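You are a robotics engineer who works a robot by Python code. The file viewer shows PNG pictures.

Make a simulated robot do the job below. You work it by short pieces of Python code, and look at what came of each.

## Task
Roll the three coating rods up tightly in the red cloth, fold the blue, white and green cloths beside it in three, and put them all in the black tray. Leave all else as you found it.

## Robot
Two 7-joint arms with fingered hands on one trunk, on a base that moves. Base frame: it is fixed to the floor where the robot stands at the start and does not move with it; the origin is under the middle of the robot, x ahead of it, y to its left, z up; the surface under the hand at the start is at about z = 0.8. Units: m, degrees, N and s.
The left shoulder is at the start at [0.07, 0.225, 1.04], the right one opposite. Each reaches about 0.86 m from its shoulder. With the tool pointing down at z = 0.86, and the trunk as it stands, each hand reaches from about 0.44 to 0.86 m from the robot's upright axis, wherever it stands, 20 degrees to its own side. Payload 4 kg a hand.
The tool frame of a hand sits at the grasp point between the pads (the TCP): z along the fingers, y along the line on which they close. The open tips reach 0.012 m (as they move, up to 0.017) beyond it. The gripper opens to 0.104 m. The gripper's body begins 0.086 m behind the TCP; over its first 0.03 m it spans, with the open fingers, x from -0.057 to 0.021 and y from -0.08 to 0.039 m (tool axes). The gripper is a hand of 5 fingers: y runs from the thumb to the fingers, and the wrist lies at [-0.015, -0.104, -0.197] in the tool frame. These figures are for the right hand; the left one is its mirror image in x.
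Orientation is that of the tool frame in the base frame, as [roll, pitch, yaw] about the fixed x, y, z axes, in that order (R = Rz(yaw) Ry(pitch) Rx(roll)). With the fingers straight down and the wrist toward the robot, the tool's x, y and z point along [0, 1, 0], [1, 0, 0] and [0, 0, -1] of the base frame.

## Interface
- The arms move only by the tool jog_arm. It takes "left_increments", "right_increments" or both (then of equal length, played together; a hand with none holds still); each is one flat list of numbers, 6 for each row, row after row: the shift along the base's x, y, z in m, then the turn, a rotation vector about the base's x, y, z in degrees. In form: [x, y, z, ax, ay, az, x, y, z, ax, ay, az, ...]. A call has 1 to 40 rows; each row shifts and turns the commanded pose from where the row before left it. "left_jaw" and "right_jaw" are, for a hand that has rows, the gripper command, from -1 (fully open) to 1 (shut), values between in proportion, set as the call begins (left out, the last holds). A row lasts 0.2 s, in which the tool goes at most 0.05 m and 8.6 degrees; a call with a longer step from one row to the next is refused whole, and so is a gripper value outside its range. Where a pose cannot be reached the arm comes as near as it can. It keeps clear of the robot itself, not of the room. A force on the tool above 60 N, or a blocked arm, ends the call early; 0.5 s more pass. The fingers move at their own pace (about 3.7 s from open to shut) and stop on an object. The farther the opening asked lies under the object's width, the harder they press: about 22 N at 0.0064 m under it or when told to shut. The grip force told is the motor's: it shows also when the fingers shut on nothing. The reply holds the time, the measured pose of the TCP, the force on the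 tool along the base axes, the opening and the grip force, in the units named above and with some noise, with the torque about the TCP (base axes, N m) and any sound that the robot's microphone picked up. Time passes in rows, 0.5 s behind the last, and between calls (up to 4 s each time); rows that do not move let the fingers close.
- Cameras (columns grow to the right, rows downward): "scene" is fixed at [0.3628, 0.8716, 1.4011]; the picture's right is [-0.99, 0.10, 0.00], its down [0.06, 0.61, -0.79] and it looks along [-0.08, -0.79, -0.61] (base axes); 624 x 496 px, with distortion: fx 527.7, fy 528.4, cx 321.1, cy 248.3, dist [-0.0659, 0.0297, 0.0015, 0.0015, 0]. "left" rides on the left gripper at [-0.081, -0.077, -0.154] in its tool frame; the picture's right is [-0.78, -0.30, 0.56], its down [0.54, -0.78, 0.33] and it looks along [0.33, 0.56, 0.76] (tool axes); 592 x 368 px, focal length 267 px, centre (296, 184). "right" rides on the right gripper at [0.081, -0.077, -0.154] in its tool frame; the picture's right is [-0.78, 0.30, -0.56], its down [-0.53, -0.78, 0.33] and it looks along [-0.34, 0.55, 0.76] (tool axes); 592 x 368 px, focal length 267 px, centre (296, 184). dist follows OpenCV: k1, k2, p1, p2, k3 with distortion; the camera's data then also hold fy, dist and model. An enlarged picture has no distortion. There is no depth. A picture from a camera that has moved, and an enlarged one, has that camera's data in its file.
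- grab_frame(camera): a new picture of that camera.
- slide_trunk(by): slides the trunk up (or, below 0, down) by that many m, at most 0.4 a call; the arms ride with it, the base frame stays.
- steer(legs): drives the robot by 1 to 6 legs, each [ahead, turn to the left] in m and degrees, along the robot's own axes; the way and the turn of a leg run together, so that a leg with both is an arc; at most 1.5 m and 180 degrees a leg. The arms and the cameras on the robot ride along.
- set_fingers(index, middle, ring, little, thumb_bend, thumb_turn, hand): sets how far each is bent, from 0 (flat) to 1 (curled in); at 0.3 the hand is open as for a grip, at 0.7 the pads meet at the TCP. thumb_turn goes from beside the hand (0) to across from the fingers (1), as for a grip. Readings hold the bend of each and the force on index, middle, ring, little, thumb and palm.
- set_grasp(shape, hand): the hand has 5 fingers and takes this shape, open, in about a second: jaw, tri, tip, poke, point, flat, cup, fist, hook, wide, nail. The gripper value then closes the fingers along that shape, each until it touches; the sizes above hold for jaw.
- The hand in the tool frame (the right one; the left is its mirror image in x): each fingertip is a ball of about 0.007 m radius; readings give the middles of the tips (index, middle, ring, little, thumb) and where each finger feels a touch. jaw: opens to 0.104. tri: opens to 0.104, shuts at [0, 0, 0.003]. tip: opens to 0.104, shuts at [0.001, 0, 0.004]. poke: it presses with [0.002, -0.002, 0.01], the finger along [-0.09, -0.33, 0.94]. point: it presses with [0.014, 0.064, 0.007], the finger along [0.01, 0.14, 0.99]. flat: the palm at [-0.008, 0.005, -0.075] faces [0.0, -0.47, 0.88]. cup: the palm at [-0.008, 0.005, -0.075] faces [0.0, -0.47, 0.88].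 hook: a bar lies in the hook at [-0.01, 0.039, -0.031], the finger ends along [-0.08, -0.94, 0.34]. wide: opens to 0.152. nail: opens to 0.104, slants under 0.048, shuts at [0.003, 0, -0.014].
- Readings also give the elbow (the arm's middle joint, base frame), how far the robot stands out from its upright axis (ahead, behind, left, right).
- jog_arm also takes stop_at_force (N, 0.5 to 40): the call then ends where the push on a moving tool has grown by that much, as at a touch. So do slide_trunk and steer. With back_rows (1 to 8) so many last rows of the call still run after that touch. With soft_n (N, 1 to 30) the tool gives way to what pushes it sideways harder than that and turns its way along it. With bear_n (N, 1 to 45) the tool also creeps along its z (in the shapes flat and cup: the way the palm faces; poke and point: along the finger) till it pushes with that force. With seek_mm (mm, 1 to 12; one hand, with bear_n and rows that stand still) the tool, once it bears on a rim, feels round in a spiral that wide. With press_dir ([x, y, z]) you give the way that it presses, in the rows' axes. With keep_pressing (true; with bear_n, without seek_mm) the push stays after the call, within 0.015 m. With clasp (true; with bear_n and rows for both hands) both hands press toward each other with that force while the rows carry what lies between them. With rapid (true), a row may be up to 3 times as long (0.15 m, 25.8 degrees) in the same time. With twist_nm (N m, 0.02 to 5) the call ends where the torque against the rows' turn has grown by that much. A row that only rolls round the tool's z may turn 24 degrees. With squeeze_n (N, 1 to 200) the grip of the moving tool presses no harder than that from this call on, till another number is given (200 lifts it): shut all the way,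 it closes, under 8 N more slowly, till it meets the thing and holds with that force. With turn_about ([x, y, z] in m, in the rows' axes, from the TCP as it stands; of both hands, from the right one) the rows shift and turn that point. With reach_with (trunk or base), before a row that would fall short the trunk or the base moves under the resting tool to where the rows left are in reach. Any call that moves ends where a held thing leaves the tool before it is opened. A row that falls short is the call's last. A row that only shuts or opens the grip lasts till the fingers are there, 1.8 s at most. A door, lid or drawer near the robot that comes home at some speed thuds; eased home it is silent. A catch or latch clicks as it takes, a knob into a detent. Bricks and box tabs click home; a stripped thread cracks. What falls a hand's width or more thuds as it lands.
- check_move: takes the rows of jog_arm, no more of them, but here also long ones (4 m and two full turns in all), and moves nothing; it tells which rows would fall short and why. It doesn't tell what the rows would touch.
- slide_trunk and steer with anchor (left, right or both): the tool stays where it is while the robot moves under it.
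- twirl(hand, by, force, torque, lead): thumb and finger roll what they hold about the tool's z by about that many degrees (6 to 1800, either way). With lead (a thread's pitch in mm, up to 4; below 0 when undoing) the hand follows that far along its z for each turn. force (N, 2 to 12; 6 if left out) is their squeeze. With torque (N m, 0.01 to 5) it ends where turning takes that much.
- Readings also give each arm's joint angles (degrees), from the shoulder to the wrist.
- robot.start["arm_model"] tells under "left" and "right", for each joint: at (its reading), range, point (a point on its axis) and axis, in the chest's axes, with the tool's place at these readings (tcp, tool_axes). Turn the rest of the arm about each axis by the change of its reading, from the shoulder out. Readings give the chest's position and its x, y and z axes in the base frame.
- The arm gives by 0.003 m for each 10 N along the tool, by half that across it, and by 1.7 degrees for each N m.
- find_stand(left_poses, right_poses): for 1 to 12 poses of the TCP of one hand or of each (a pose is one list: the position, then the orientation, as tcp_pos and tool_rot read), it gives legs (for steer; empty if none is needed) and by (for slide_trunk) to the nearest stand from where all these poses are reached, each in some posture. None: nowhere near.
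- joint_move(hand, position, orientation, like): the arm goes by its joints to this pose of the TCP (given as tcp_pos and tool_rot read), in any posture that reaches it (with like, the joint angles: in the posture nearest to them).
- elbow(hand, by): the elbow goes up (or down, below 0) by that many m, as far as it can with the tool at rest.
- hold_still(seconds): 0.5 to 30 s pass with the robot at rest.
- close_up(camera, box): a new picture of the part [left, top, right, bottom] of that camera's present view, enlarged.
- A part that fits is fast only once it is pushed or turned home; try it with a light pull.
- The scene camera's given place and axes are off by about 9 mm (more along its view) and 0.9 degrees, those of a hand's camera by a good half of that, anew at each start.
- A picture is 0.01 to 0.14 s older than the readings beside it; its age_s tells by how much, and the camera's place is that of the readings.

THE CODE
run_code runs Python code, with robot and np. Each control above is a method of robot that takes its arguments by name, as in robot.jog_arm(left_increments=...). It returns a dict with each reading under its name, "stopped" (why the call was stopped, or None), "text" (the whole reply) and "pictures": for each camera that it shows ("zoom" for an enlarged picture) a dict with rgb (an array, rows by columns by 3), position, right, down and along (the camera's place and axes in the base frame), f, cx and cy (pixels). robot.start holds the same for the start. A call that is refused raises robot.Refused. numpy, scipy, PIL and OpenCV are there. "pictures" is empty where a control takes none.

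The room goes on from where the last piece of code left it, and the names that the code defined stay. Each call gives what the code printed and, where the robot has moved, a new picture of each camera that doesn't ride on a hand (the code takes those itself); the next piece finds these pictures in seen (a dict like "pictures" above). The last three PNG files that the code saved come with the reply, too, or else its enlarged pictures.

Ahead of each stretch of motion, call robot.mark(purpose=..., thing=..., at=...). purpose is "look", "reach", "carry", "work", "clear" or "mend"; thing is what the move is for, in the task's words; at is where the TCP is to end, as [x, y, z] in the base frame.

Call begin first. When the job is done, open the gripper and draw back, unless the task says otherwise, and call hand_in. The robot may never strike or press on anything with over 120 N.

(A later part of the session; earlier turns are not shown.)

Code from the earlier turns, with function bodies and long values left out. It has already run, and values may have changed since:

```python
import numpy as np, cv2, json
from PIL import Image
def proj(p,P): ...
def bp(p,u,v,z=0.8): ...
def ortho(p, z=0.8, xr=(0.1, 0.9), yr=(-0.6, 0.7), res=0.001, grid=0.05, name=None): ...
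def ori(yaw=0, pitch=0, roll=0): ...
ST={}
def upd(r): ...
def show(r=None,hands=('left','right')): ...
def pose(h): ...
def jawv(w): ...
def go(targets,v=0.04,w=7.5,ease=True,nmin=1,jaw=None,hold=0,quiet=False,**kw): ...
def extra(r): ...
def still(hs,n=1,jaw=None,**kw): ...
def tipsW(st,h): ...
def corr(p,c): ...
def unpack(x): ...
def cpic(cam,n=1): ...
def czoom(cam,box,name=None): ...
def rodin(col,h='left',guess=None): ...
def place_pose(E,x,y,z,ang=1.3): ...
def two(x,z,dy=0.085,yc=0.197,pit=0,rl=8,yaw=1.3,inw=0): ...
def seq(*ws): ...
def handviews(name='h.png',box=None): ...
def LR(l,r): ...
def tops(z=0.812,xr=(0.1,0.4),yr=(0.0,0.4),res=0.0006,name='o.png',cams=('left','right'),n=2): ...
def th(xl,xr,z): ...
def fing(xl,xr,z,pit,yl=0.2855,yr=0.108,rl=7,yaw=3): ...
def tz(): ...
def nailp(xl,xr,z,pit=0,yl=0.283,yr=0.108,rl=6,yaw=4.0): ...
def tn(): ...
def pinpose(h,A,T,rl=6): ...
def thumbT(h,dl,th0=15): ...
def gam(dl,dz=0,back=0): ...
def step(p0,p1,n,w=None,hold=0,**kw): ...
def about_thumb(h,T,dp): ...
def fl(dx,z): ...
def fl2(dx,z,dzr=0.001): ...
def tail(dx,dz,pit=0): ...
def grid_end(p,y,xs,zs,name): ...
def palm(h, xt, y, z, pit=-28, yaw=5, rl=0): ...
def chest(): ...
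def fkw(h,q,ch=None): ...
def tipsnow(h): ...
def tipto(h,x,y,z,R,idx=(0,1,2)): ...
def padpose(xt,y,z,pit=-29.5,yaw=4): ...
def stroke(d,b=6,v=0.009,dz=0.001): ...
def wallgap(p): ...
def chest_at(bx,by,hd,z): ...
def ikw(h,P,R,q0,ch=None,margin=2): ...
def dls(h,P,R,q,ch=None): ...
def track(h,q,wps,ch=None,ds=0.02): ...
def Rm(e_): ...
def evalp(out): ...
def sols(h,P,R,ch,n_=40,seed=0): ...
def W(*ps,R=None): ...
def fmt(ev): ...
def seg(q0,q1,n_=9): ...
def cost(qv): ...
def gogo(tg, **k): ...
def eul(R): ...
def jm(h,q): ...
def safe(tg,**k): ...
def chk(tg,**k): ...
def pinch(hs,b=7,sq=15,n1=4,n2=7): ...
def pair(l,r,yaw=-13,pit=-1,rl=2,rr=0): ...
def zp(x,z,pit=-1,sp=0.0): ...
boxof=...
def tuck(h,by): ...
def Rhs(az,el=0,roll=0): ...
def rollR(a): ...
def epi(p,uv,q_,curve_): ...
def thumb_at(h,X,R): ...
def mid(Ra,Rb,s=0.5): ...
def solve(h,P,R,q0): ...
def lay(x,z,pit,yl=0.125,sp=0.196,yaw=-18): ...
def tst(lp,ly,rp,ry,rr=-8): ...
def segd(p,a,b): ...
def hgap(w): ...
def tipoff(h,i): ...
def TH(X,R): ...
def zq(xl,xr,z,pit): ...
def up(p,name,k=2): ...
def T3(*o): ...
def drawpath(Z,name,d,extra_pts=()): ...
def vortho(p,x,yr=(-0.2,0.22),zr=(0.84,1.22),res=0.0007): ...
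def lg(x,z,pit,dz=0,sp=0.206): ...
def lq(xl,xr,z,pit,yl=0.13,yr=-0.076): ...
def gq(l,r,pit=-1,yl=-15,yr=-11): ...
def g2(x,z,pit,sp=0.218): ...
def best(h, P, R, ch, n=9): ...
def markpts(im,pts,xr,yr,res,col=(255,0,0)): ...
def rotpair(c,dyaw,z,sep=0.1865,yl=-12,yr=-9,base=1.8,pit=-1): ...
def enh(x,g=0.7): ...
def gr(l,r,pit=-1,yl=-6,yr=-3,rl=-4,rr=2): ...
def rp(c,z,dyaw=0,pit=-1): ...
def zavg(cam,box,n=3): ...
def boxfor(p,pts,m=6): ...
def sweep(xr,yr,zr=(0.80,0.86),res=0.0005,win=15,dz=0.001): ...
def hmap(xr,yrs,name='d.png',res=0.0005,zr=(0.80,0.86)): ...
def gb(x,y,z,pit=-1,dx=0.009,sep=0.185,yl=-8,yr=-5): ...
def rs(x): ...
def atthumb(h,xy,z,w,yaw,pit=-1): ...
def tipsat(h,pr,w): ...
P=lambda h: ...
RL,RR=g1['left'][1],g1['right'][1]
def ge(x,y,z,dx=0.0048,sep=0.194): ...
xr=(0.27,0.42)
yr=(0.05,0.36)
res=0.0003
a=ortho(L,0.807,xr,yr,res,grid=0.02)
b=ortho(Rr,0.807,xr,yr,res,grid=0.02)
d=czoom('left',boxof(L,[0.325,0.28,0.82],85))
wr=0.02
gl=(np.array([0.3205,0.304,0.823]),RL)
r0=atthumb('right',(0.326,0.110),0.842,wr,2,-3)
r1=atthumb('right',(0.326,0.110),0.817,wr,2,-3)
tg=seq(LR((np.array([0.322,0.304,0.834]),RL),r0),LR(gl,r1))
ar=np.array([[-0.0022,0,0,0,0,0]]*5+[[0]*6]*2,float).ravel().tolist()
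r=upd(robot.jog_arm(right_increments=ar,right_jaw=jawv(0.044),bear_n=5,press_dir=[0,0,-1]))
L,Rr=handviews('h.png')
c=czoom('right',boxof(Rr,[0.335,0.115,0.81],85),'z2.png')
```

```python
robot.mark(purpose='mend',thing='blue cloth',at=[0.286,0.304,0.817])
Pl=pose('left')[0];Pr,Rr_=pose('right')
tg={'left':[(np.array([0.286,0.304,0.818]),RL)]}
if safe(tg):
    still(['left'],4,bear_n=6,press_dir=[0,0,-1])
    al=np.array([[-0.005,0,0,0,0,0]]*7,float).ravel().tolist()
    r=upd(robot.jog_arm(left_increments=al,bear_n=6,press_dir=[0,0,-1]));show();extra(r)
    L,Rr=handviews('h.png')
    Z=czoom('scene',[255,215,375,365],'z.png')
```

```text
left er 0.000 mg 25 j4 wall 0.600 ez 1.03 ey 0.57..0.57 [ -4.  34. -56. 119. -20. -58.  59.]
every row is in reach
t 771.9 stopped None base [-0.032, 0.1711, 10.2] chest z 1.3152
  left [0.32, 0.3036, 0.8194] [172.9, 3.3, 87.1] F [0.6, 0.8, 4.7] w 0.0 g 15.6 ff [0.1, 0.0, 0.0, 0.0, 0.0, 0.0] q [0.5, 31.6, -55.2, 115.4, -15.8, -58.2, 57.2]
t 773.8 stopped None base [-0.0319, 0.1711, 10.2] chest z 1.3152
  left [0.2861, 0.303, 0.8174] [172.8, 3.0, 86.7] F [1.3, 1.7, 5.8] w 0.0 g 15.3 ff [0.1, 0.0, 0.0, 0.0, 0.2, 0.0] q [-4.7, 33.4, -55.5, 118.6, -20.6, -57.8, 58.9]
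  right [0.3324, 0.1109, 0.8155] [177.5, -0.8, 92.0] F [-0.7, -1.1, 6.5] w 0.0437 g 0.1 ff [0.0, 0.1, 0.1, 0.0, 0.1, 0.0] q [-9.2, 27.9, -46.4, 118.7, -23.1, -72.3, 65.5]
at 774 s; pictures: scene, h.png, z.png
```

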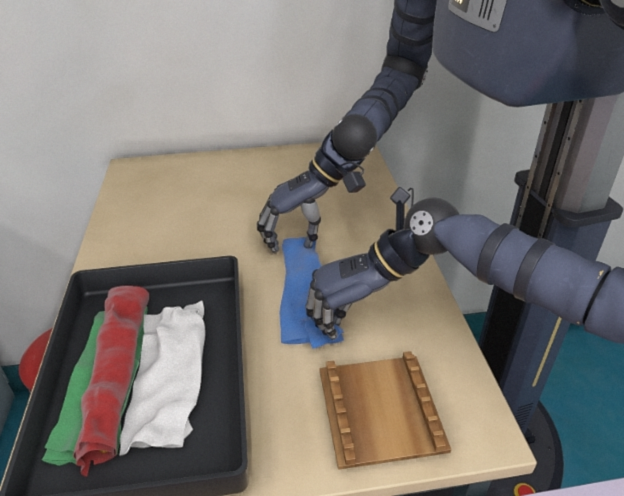

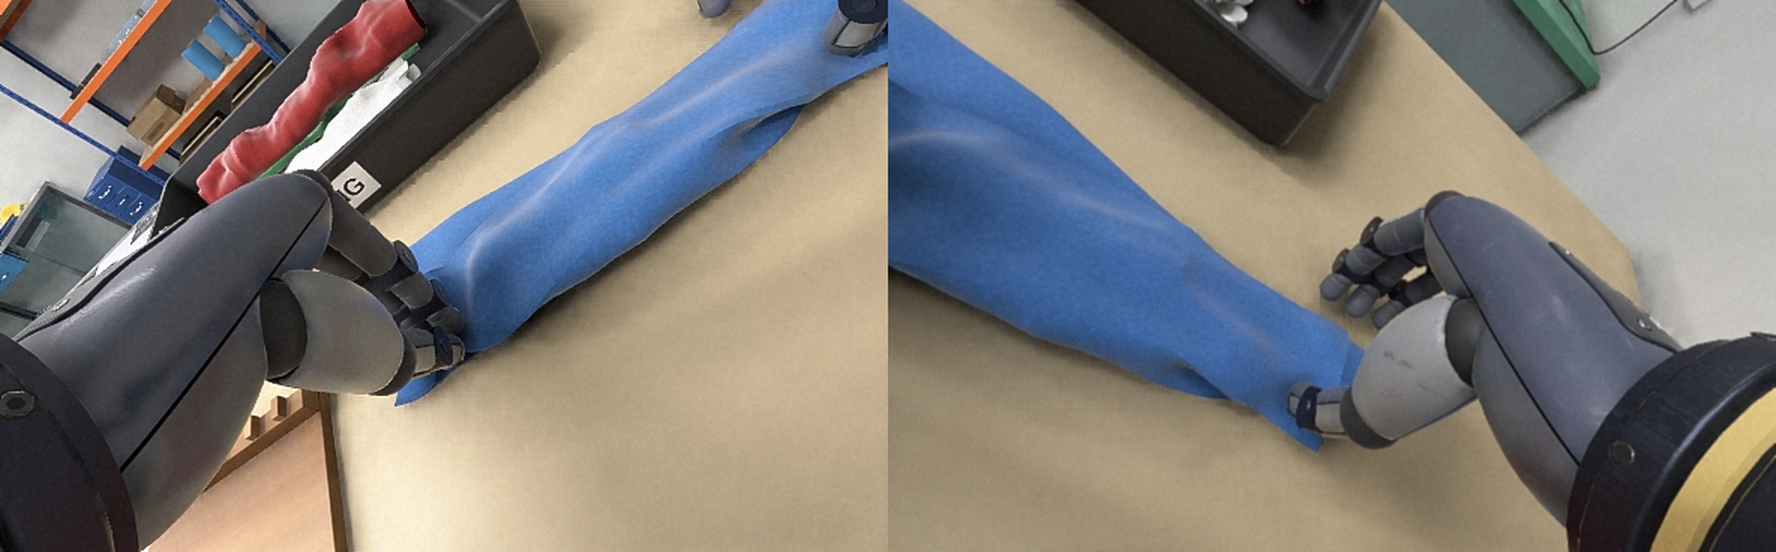

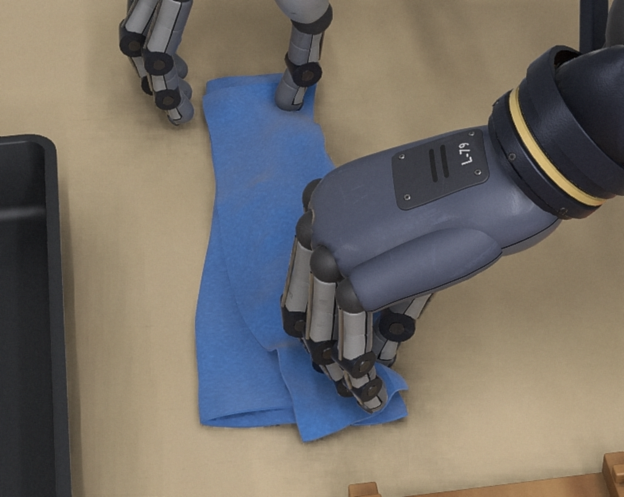

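```python
print(bp(Z,275,350,0.808).round(3),bp(Z,197,345,0.805).round(3))
ws=[(np.array([x,0.303,z]),RL) for x,z in ((0.298,0.842),(0.341,0.866),(0.338,0.849),(0.321,0.828))]
tg={'left':ws}
print([hgap(LR(w,pose('right'))) for w in ws])
if safe(tg):
    go({'left':ws[:2]},v=0.014)
    Z1=czoom('scene',[255,270,355,360])
    go({'left':ws[2:]},v=0.01)
    L,Rr=handviews('h.png')
    Z=czoom('scene',[255,270,355,360])
    Image.fromarray(np.hstack([Z1['rgb'],Z['rgb']])).save('z.png')
```

```text
[0.325 0.296 0.808] [0.361 0.286 0.805]
[array([0.039, 0.088, 0.086]), array([0.035, 0.087, 0.087]), array([0.025, 0.087, 0.085]), array([0.022, 0.088, 0.084])]
left er 0.000 mg 22 j4 wall 0.598 ez 1.02 ey 0.56..0.57 [  0.  31. -54. 117. -15. -60.  56.]
every row is in reach
t 776.0 stopped None base [-0.0319, 0.1711, 10.2] chest z 1.3152
  left [0.34, 0.3035, 0.8634] [173.2, 2.9, 87.3] F [0.5, 0.4, 2.1] w 0.0 g 14.9 ff [0.0, 0.0, 0.0, 0.0, 0.0, 0.0] q [4.0, 30.3, -52.8, 120.7, -9.7, -65.8, 51.7]
t 778.0 stopped None base [-0.0319, 0.1711, 10.2] chest z 1.3148
  left [0.3213, 0.3031, 0.8283] [173.2, 2.9, 86.8] F [1.0, 1.0, 1.5] w 0.0 g 15.1 ff [0.0, 0.0, 0.1, 0.0, 0.0, 0.0] q [0.6, 31.3, -54.4, 117.0, -14.5, -59.9, 55.1]
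at 778 s; pictures: scene, h.png, z.png
```

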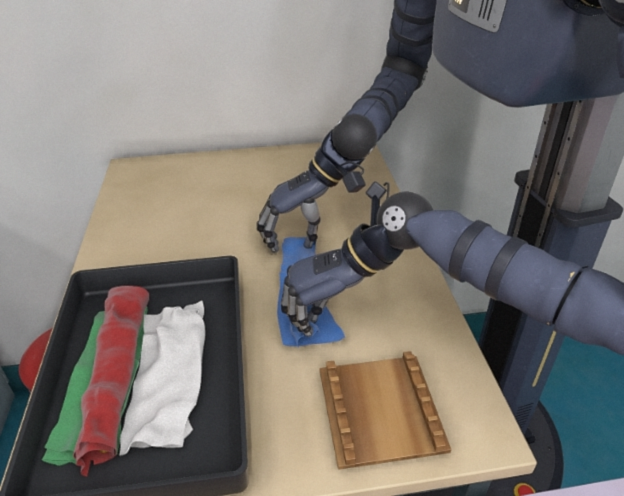

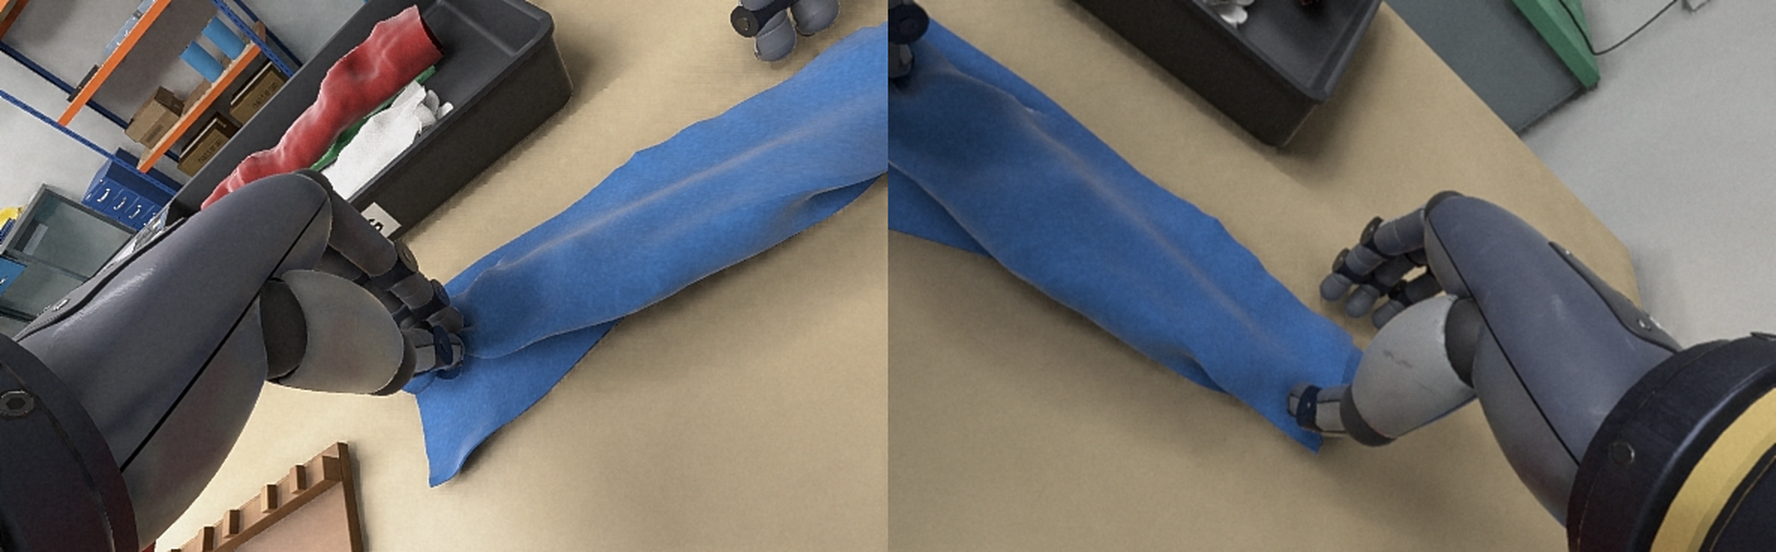

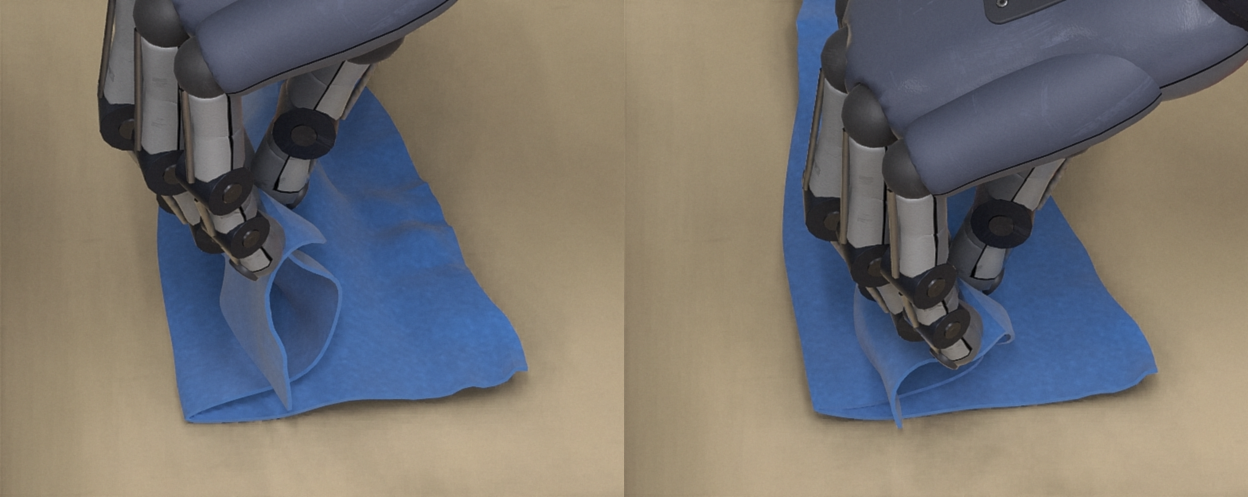

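```python
ws=[(np.array([x,0.303,z]),RL) for x,z in ((0.332,0.852),(0.362,0.857),(0.360,0.843),(0.349,0.832),(0.335,0.825))]
tg={'left':ws}
print([hgap(LR(w,pose('right')))[0] for w in ws])
if safe(tg):
    go({'left':ws[:3]},v=0.012)
    Z1=czoom('scene',[245,270,345,360])
    go({'left':ws[3:]},v=0.008)
    L,Rr=handviews('h.png')
    Z=czoom('scene',[245,270,345,360])
    Image.fromarray(np.hstack([Z1['rgb'],Z['rgb']])).save('z.png')
```

```text
[np.float64(0.027), np.float64(0.031), np.float64(0.023), np.float64(0.017), np.float64(0.017)]
left er 0.000 mg 24 j4 wall 0.597 ez 1.02 ey 0.56..0.56 [  2.  30. -54. 115. -13. -59.  55.]
every row is in reach
t 779.8 stopped None base [-0.032, 0.1711, 10.2] chest z 1.3148
  left [0.36, 0.3027, 0.8426] [173.0, 3.1, 87.0] F [-1.1, 0.0, 1.7] w 0.0 g 15.2 ff [0.0, 0.1, 0.0, 0.0, 0.0, 0.0] q [5.7, 28.6, -52.7, 114.6, -9.1, -61.5, 51.6]
t 781.2 stopped None base [-0.0319, 0.1711, 10.2] chest z 1.3153
  left [0.3345, 0.3033, 0.8255] [172.9, 3.2, 87.0] F [-0.4, -0.3, 1.1] w 0.0 g 15.2 ff [0.0, 0.0, 0.0, 0.0, 0.1, 0.0] q [1.9, 30.3, -53.9, 114.8, -13.4, -58.9, 54.7]
at 781 s; pictures: scene, h.png, z.png
```

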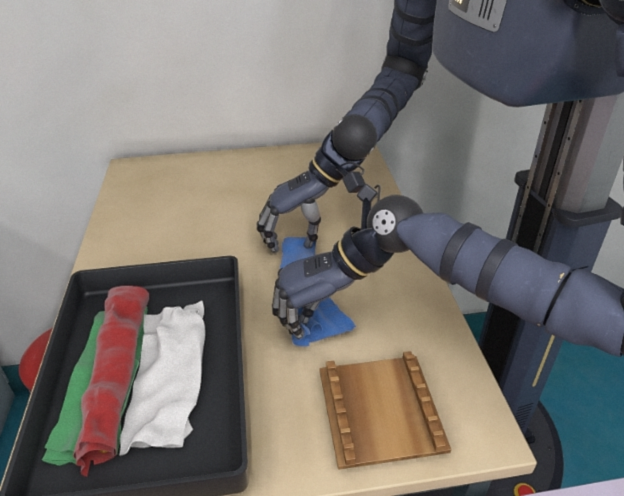

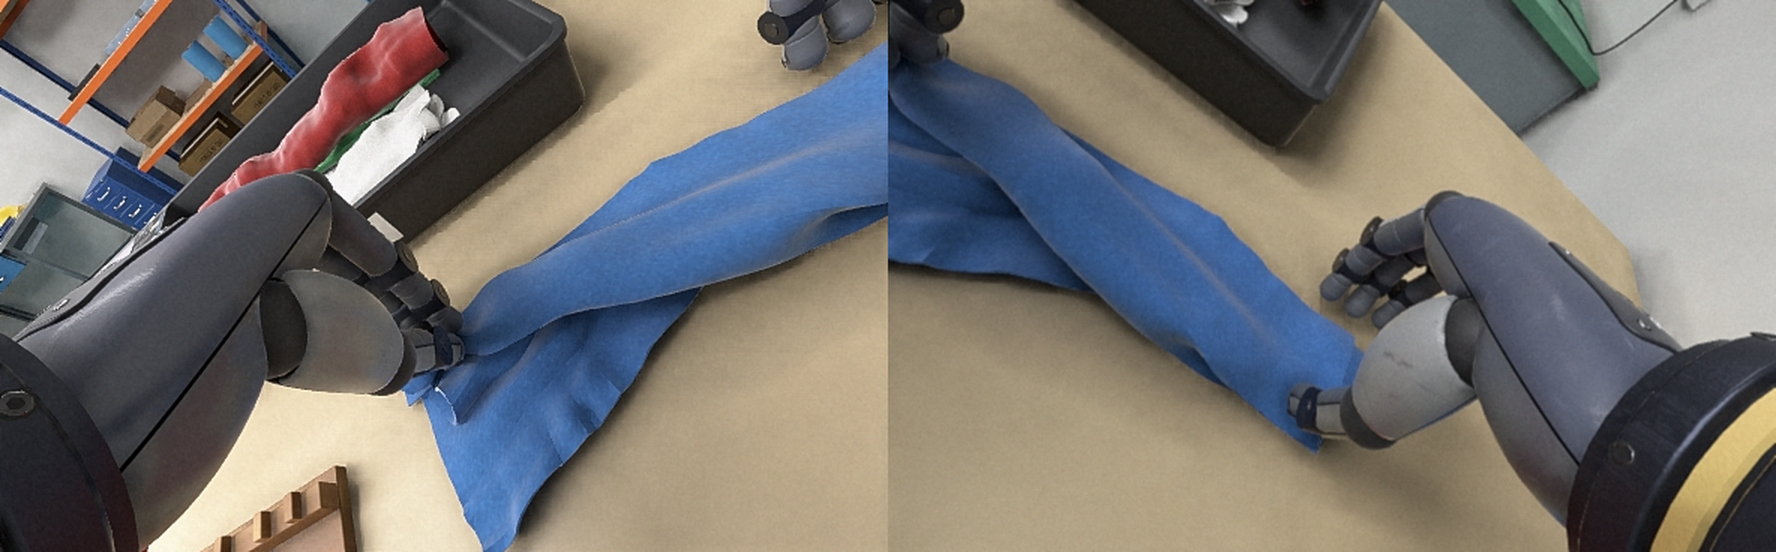

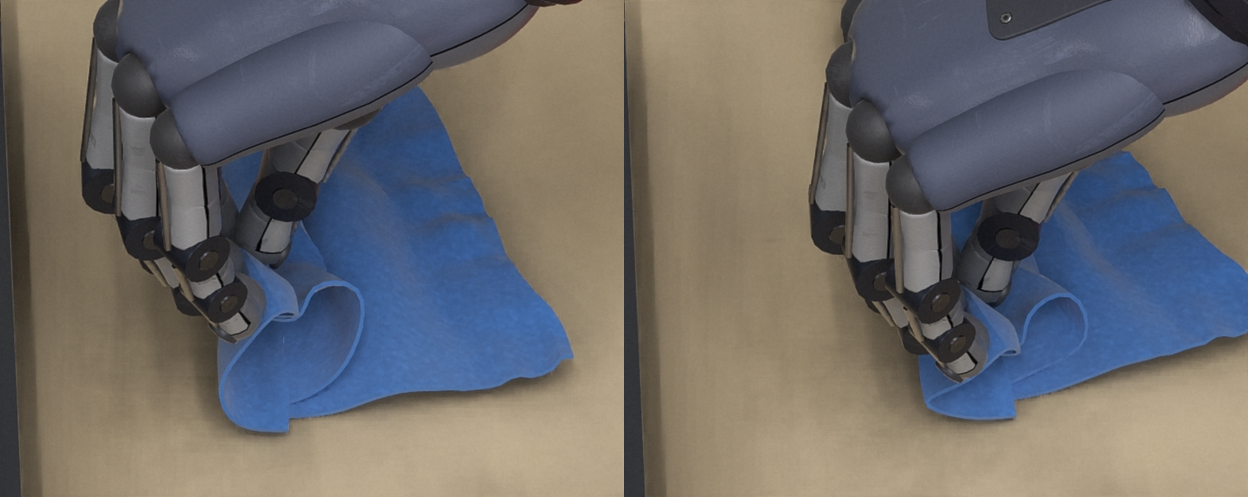

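```python
robot.mark(purpose='mend',thing='blue cloth',at=[0.32,0.075,0.85])
Pr,RRn=pose('right')
tg={'left':[(np.array([0.345,0.303,0.845]),RL),(np.array([0.36,0.303,0.875]),RL)],'right':[(Pr+[0,0,0.02],RRn),(np.array([0.325,0.075,0.85]),ori(2,-8,1))]}
if safe(tg):
    gogo(tg,v=0.015)
    L,Rr=handviews('h.png')
    c=czoom('right',boxof(Rr,[0.315,0.10,0.805],75),'z2.png')
    xr=(0.22,0.40);yr=(0.04,0.36);res=0.0004
    a=ortho(L,0.805,xr,yr,res,grid=0.02);b=ortho(Rr,0.805,xr,yr,res,grid=0.02)
    Image.fromarray(np.vstack([a,b])).save('o.png')
```

```text
left er 0.000 mg 24 j4 wall 0.597 ez 1.02 ey 0.56..0.56 [  8.  29. -52. 120.  -7. -67.  50.]
right er 0.000 mg 17 j4 wall 0.035 ez 1.02 ey -0.22..-0.18 [-15.  35. -44. 127. -28. -71.  69.]
every row is in reach
t 783.5 stopped None base [-0.0319, 0.1711, 10.2] chest z 1.3153
  left [0.3598, 0.3028, 0.8743] [173.0, 3.1, 87.0] F [-0.6, 1.3, 2.2] w 0.0 g 15.0 ff [0.1, 0.1, 0.1, 0.1, 0.0, 0.1] q [7.0, 29.2, -52.0, 119.8, -6.7, -66.8, 50.1]
  right [0.3249, 0.0747, 0.8475] [171.8, -1.3, 92.2] F [1.8, 0.3, 0.1] w 0.0448 g 0.1 ff [0.0, 0.0, 0.0, 0.0, 0.0, 0.0] q [-15.9, 35.1, -43.8, 127.0, -28.8, -69.6, 69.2]
at 784 s; pictures: scene, h.png, z2.png, o.png
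```

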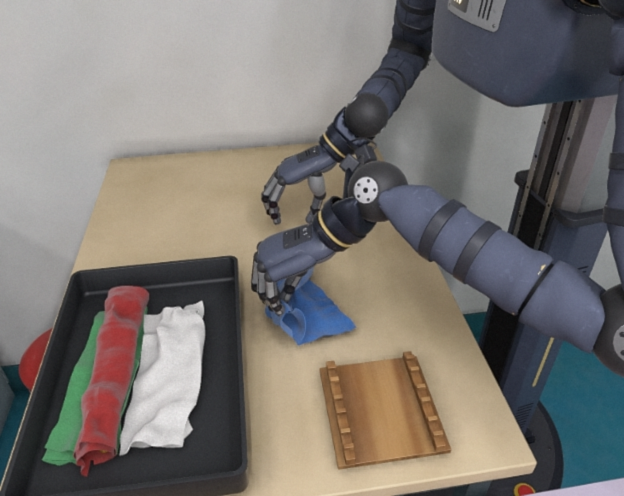

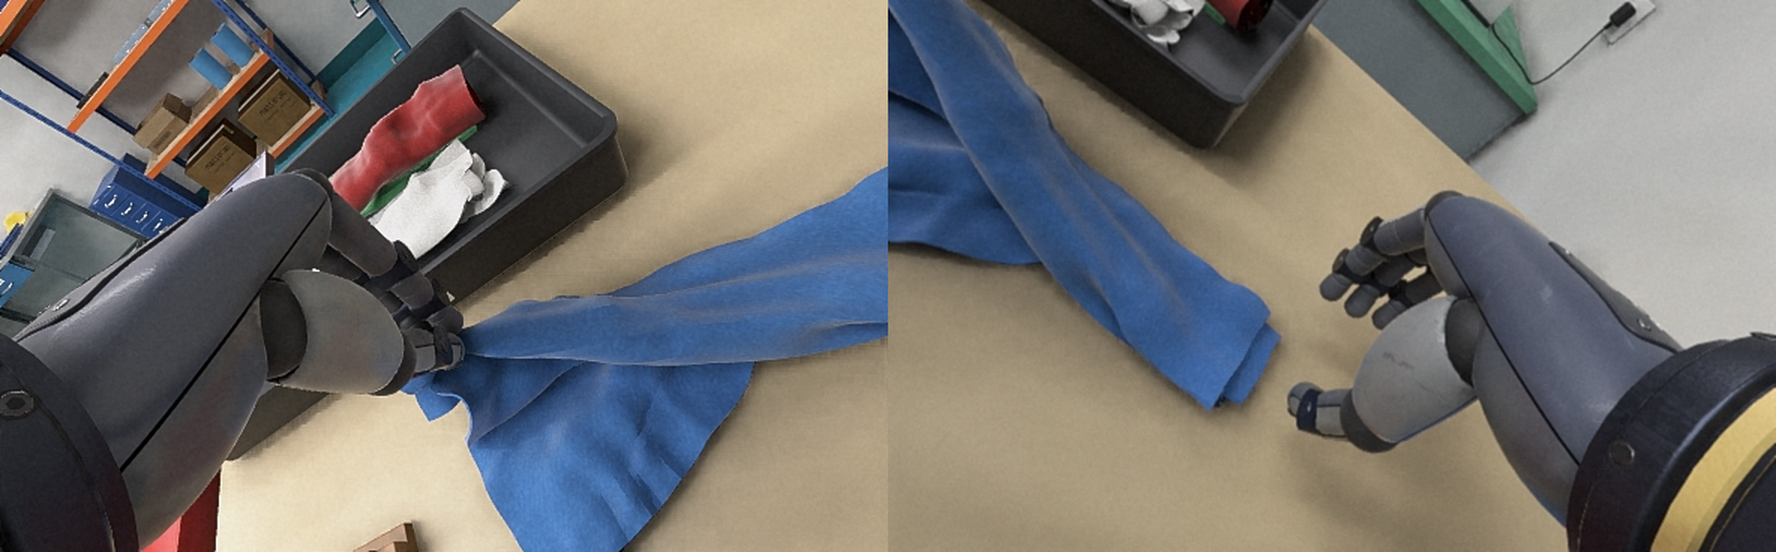

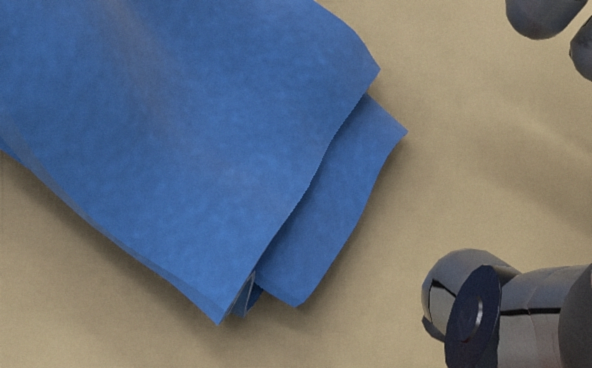

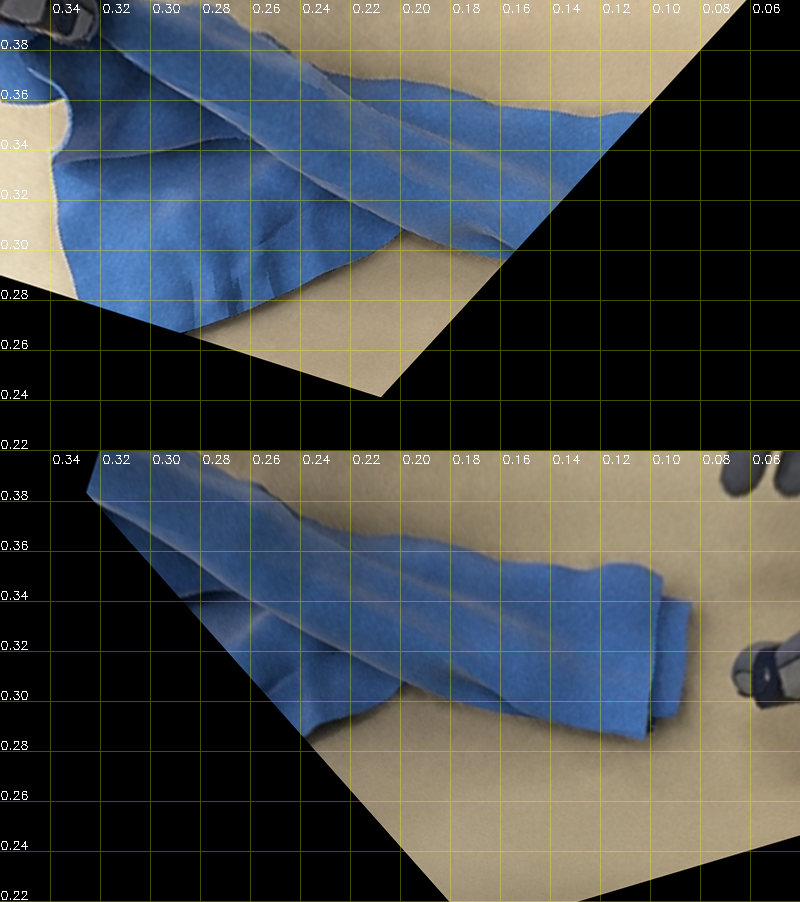

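```python
def atth(h,xy,z,w,yaw,pit,roll):
    R=ori(yaw,pit,roll);off=R@np.array([0,-(w/2+0.0078),0.003])
    return (np.array([xy[0]-off[0],xy[1]-off[1],z]),R)
wr=0.028
r1=atth('right',(0.309,0.0905),0.817,wr,16,1,-2);r0=(r1[0]+[0,0,0.02],r1[1])
print(r1[0],tipsat('right',r1,wr).round(4))
c=czoom('right',boxof(Rr,[0.325,0.10,0.805],70))
im=c['rgb'].copy()
for T in tipsat('right',r1,wr):
    for z,col in ((0.803,(255,0,0)),(0.81,(255,255,0))):
        u,v=proj(c,np.array([T[0],T[1],z]));cv2.circle(im,(int(u),int(v)),4,col,-1)
Image.fromarray(im).resize((1184,736)).save('z2.png')
tg={'right':[r0,r1]};print(safe(tg),hgap(LR(pose('left'),r0)))
```

```text
[0.32997745 0.09661027 0.817     ] [[0.3485 0.108  0.8129]
 [0.3532 0.0917 0.813 ]
 [0.3587 0.0762 0.8176]
 [0.309  0.0905 0.8144]]
right er 0.000 mg 17 j4 wall 0.035 ez 1.04 ey -0.22..-0.22 [ -6.  35. -48. 121. -12. -68.  54.]
every row is in reach
True [0.054 0.111 0.119]
at 784 s; pictures: scene, z2.png
```

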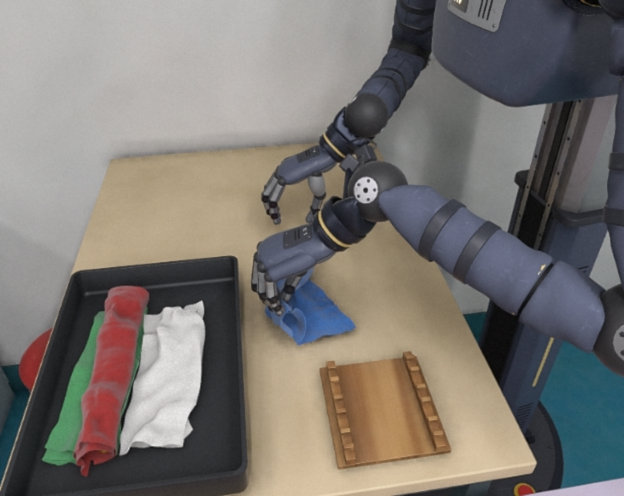

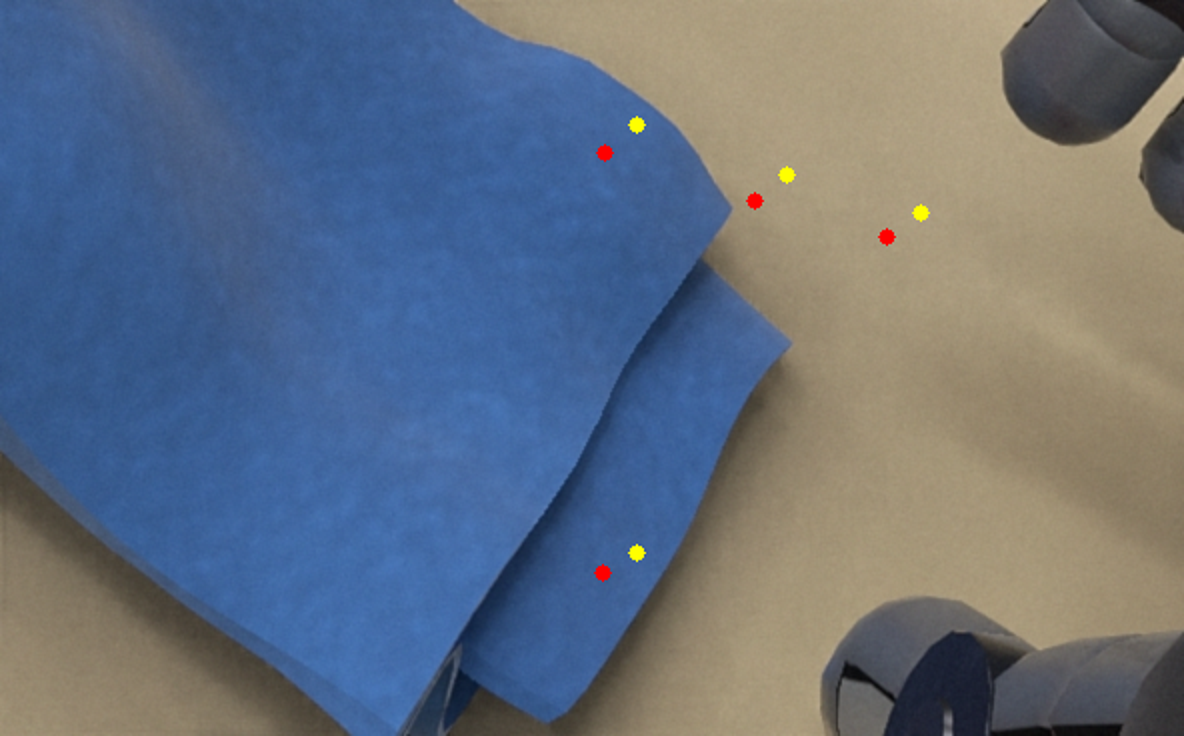

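```python
r1=atth('right',(0.309,0.092),0.817,wr,16,1,-2);r0=(r1[0]+[0,0,0.018],r1[1])
robot.mark(purpose='mend',thing='blue cloth',at=r1[0].round(3).tolist())
gogo({'right':[r0]},v=0.008,jaw={'right':jawv(wr)})
gogo({'right':[r1]},v=0.01)
still(['right'],4,bear_n=5,press_dir=[0,0,-1])
print(tipsW(ST,'right').round(3).tolist(),ST['right_elbow'])
R_a=cpic('right')
still(['right'],8,jaw={'right':jawv(0.078)},bear_n=4,press_dir=[0,0,-1])
print(tipsW(ST,'right').round(3).tolist(),ST['right_elbow'])
L,Rr=handviews('h.png')
up(R_a,'z.png')
```

```text
t 785.0 stopped None base [-0.0319, 0.1711, 10.2] chest z 1.3153
  right [0.3297, 0.0982, 0.8348] [-179.1, 2.3, 106.1] F [1.3, -0.8, -0.3] w 0.0261 g 0.1 ff [0.1, 0.1, 0.0, 0.1, 0.1, 0.0] q [-4.8, 35.9, -48.1, 124.0, -10.8, -71.5, 53.7]
t 785.8 stopped None base [-0.0319, 0.1711, 10.2] chest z 1.3153
  right [0.3302, 0.0984, 0.8163] [-179.2, 1.8, 106.0] F [0.2, -1.1, 2.2] w 0.0263 g 0.1 ff [0.0, 0.0, 0.1, 0.0, 0.1, 0.0] q [-5.5, 35.5, -48.2, 120.7, -11.8, -67.9, 54.8]
t 786.7 stopped None base [-0.0319, 0.1711, 10.2] chest z 1.3153
  right [0.3304, 0.0986, 0.8144] [-179.3, 1.8, 106.0] F [0.2, -0.9, 2.6] w 0.0265 g 0.0 ff [0.0, 0.0, 0.0, 0.1, 0.1, 0.0] q [-5.6, 35.4, -48.2, 120.3, -12.0, -67.6, 54.9]
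[[0.349, 0.109, 0.81], [0.354, 0.093, 0.809], [0.36, 0.078, 0.815], [0.365, 0.066, 0.828], [0.31, 0.093, 0.812]] [0.099, -0.216, 1.038]
t 789.4 stopped None base [-0.0319, 0.1711, 10.2] chest z 1.3153
  right [0.3305, 0.0983, 0.8122] [-179.5, 1.8, 106.0] F [0.2, -1.0, 4.0] w 0.0785 g 0.1 ff [0.1, 1.2, 0.1, 0.1, 0.1, 0.0] q [-5.8, 35.3, -48.2, 119.9, -12.4, -67.0, 55.1]
[[0.374, 0.117, 0.808], [0.377, 0.099, 0.808], [0.383, 0.084, 0.813], [0.388, 0.07, 0.828], [0.285, 0.085, 0.81]] [0.098, -0.216, 1.038]
at 789 s; pictures: scene, h.png, z.png
```

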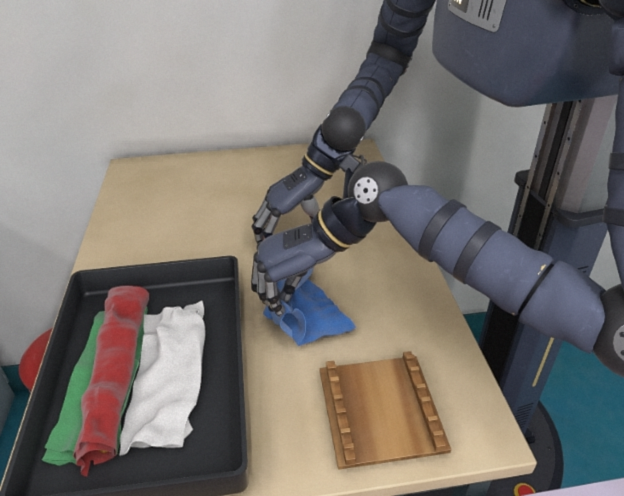

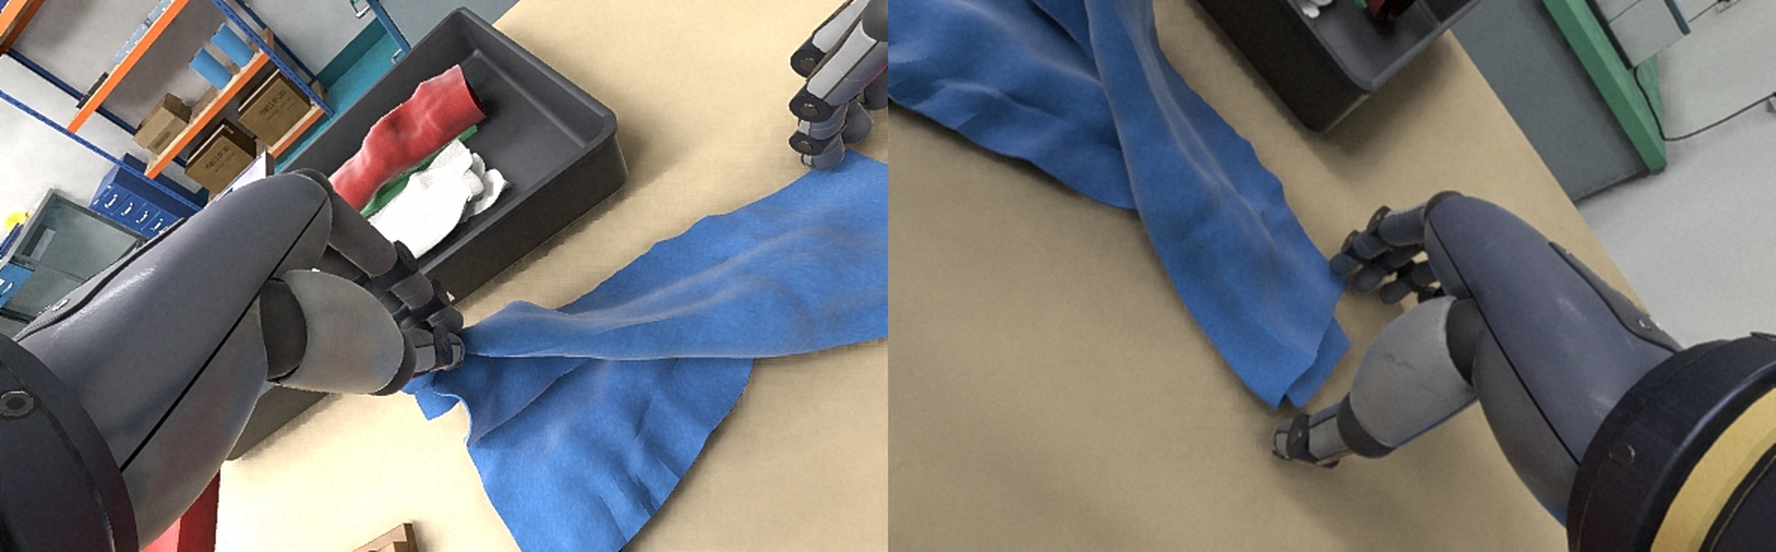

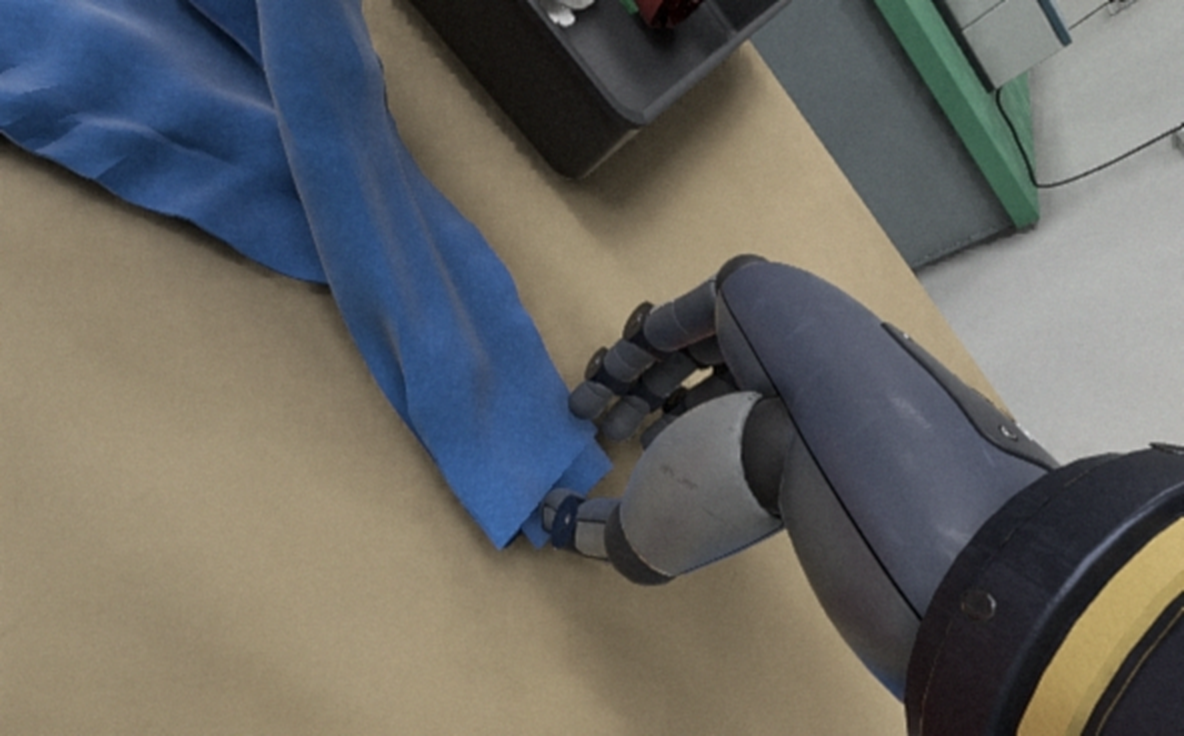

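```python
ar=np.array([[0.004,0.0005,0,0,0,0]]*5,float).ravel().tolist()
r=upd(robot.jog_arm(right_increments=ar,bear_n=4,press_dir=[0,0,-1]));show();extra(r)
print(tipsW(ST,'right').round(3).tolist(),ST['right_elbow'])
L,Rr=handviews('h.png')
c=czoom('right',boxof(Rr,[0.35,0.115,0.805],95),'z2.png')
xr=(0.26,0.44);yr=(0.04,0.26);res=0.0003
a=ortho(L,0.805,xr,yr,res,grid=0.02);b=ortho(Rr,0.805,xr,yr,res,grid=0.02)
Image.fromarray(np.hstack([a,b])).save('o.png')
```

```text
t 790.9 stopped None base [-0.0319, 0.1711, 10.2] chest z 1.3153
  left [0.3599, 0.3029, 0.874] [173.0, 3.1, 87.0] F [-0.7, 1.6, 2.2] w 0.0 g 14.7 ff [0.0, 0.0, 0.0, 0.1, 0.0, 0.0] q [7.0, 29.2, -52.0, 119.7, -6.8, -66.8, 50.1]
  right [0.35, 0.1011, 0.8128] [-179.6, 1.8, 106.0] F [-1.5, 0.4, 4.0] w 0.0752 g 5.2 ff [0.0, 0.0, 0.0, 0.0, 0.0, 0.0] q [-3.1, 34.5, -47.4, 118.0, -9.8, -66.7, 53.5]
[[0.39, 0.12, 0.808], [0.396, 0.102, 0.809], [0.398, 0.085, 0.814], [0.403, 0.073, 0.827], [0.311, 0.09, 0.809]] [0.11, -0.21, 1.035]
at 791 s; pictures: scene, h.png, z2.png, o.png
```

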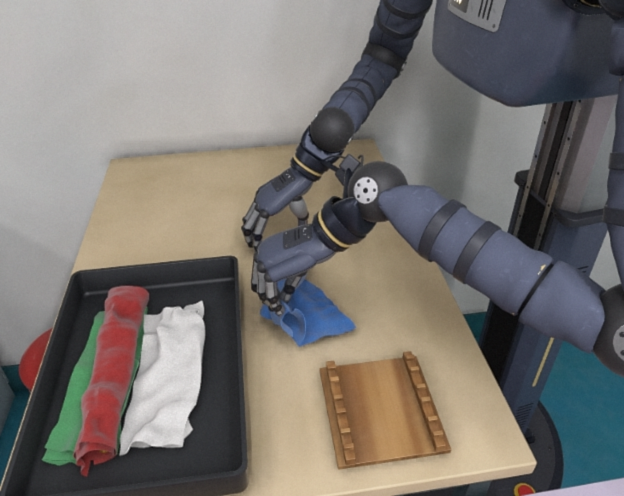

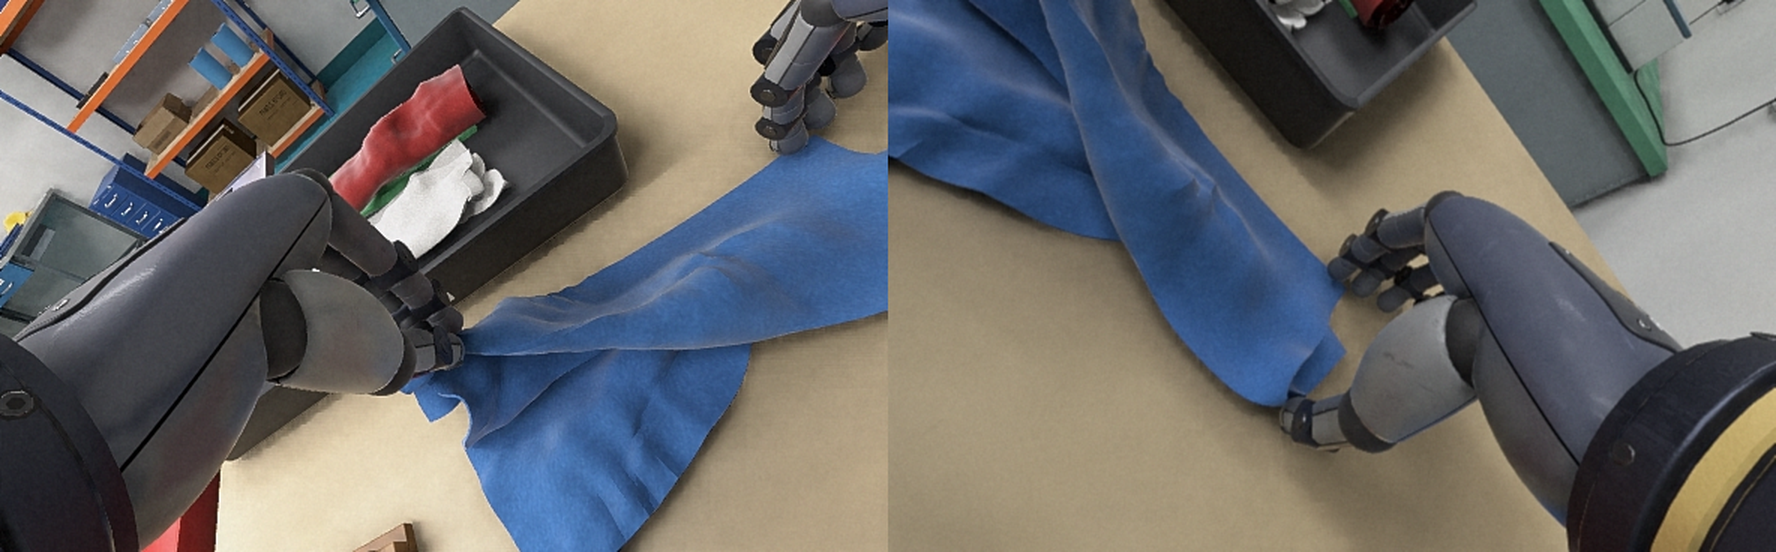

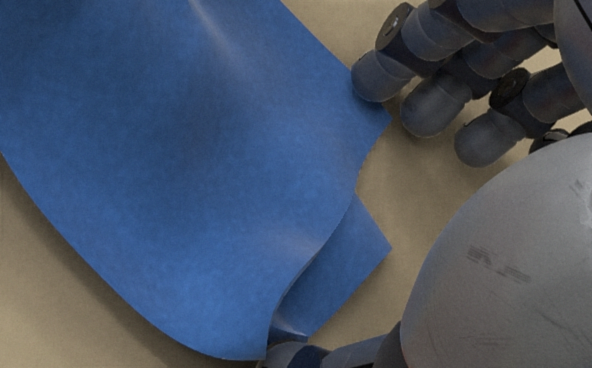

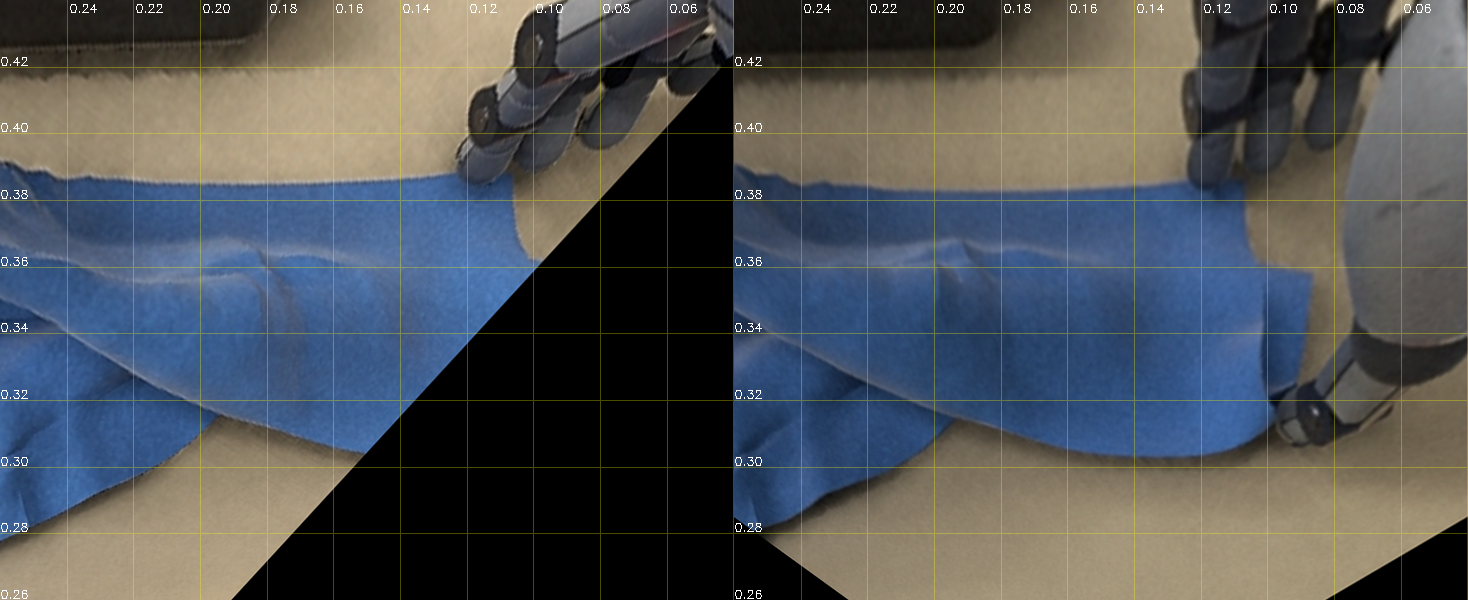

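```python
wr=0.023
r1=atth('right',(0.3455,0.126),0.817,wr,2,1.5,0);r0=(r1[0]+[0,0,0.026],r1[1])
Pr,RRn=pose('right')
print(tipsat('right',r1,wr).round(4),hgap(LR(pose('left'),r0)),hgap(LR(pose('left'),r1)))
tg={'right':[(Pr+[0,0,0.025],RRn),r0,r1]}
if safe(tg):
    robot.mark(purpose='mend',thing='blue cloth',at=r1[0].round(3).tolist())
    gogo({'right':[(Pr+[0,0,0.025],RRn)]},v=0.015)
    gogo({'right':[r0]},v=0.004,jaw={'right':jawv(wr)})
    L,Rr=handviews('h.png')
    xr=(0.28,0.44);yr=(0.06,0.22);res=0.0003
    a=ortho(L,0.804,xr,yr,res,grid=0.02);b=ortho(Rr,0.804,xr,yr,res,grid=0.02)
    for im in (a,b): markpts(im,tipsat('right',r1,wr),xr,yr,res)
    Image.fromarray(np.hstack([a,b])).save('o.png')
```

```text
[[0.383  0.1333 0.813 ]
 [0.3836 0.1163 0.8125]
 [0.3853 0.0999 0.8165]
 [0.3455 0.126  0.8145]] [0.015 0.068 0.066] [0.032 0.067 0.069]
right er 0.000 mg 22 j4 wall 0.044 ez 1.01 ey -0.21..-0.16 [ -2.  25. -46. 114. -15. -77.  61.]
every row is in reach
t 791.9 stopped stopped in row 2 (right hand): the held thing left the tool; the commanded pose is now the measured one base [-0.0319, 0.1711, 10.2] chest z 1.3153
  right [0.3493, 0.1008, 0.8361] [-179.1, 1.6, 106.0] F [0.2, 0.2, -1.4] w 0.0778 g 0.0 ff [0.0, 0.0, 0.0, 0.0, 0.0, 0.0] q [-2.5, 35.2, -46.5, 122.1, -7.4, -70.7, 52.1]
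t 792.4 stopped None base [-0.0319, 0.1711, 10.2] chest z 1.3153
  right [0.3498, 0.1006, 0.838] [-179.5, 1.8, 106.0] F [-0.1, -0.4, -1.5] w 0.0781 g 0.1 ff [0.1, 0.0, 0.1, 0.0, 0.1, 0.0] q [-2.6, 35.3, -46.5, 122.5, -8.0, -70.8, 52.1]
t 794.4 stopped None base [-0.0319, 0.1711, 10.2] chest z 1.3153
  right [0.3647, 0.127, 0.8424] [-178.3, 0.3, 92.2] F [-0.6, -2.2, -0.9] w 0.0229 g 0.0 ff [0.0, 0.1, 0.0, 0.0, 0.0, 0.1] q [-1.0, 24.3, -44.6, 118.6, -13.5, -81.1, 58.2]
at 794 s; pictures: scene, h.png, o.png
```

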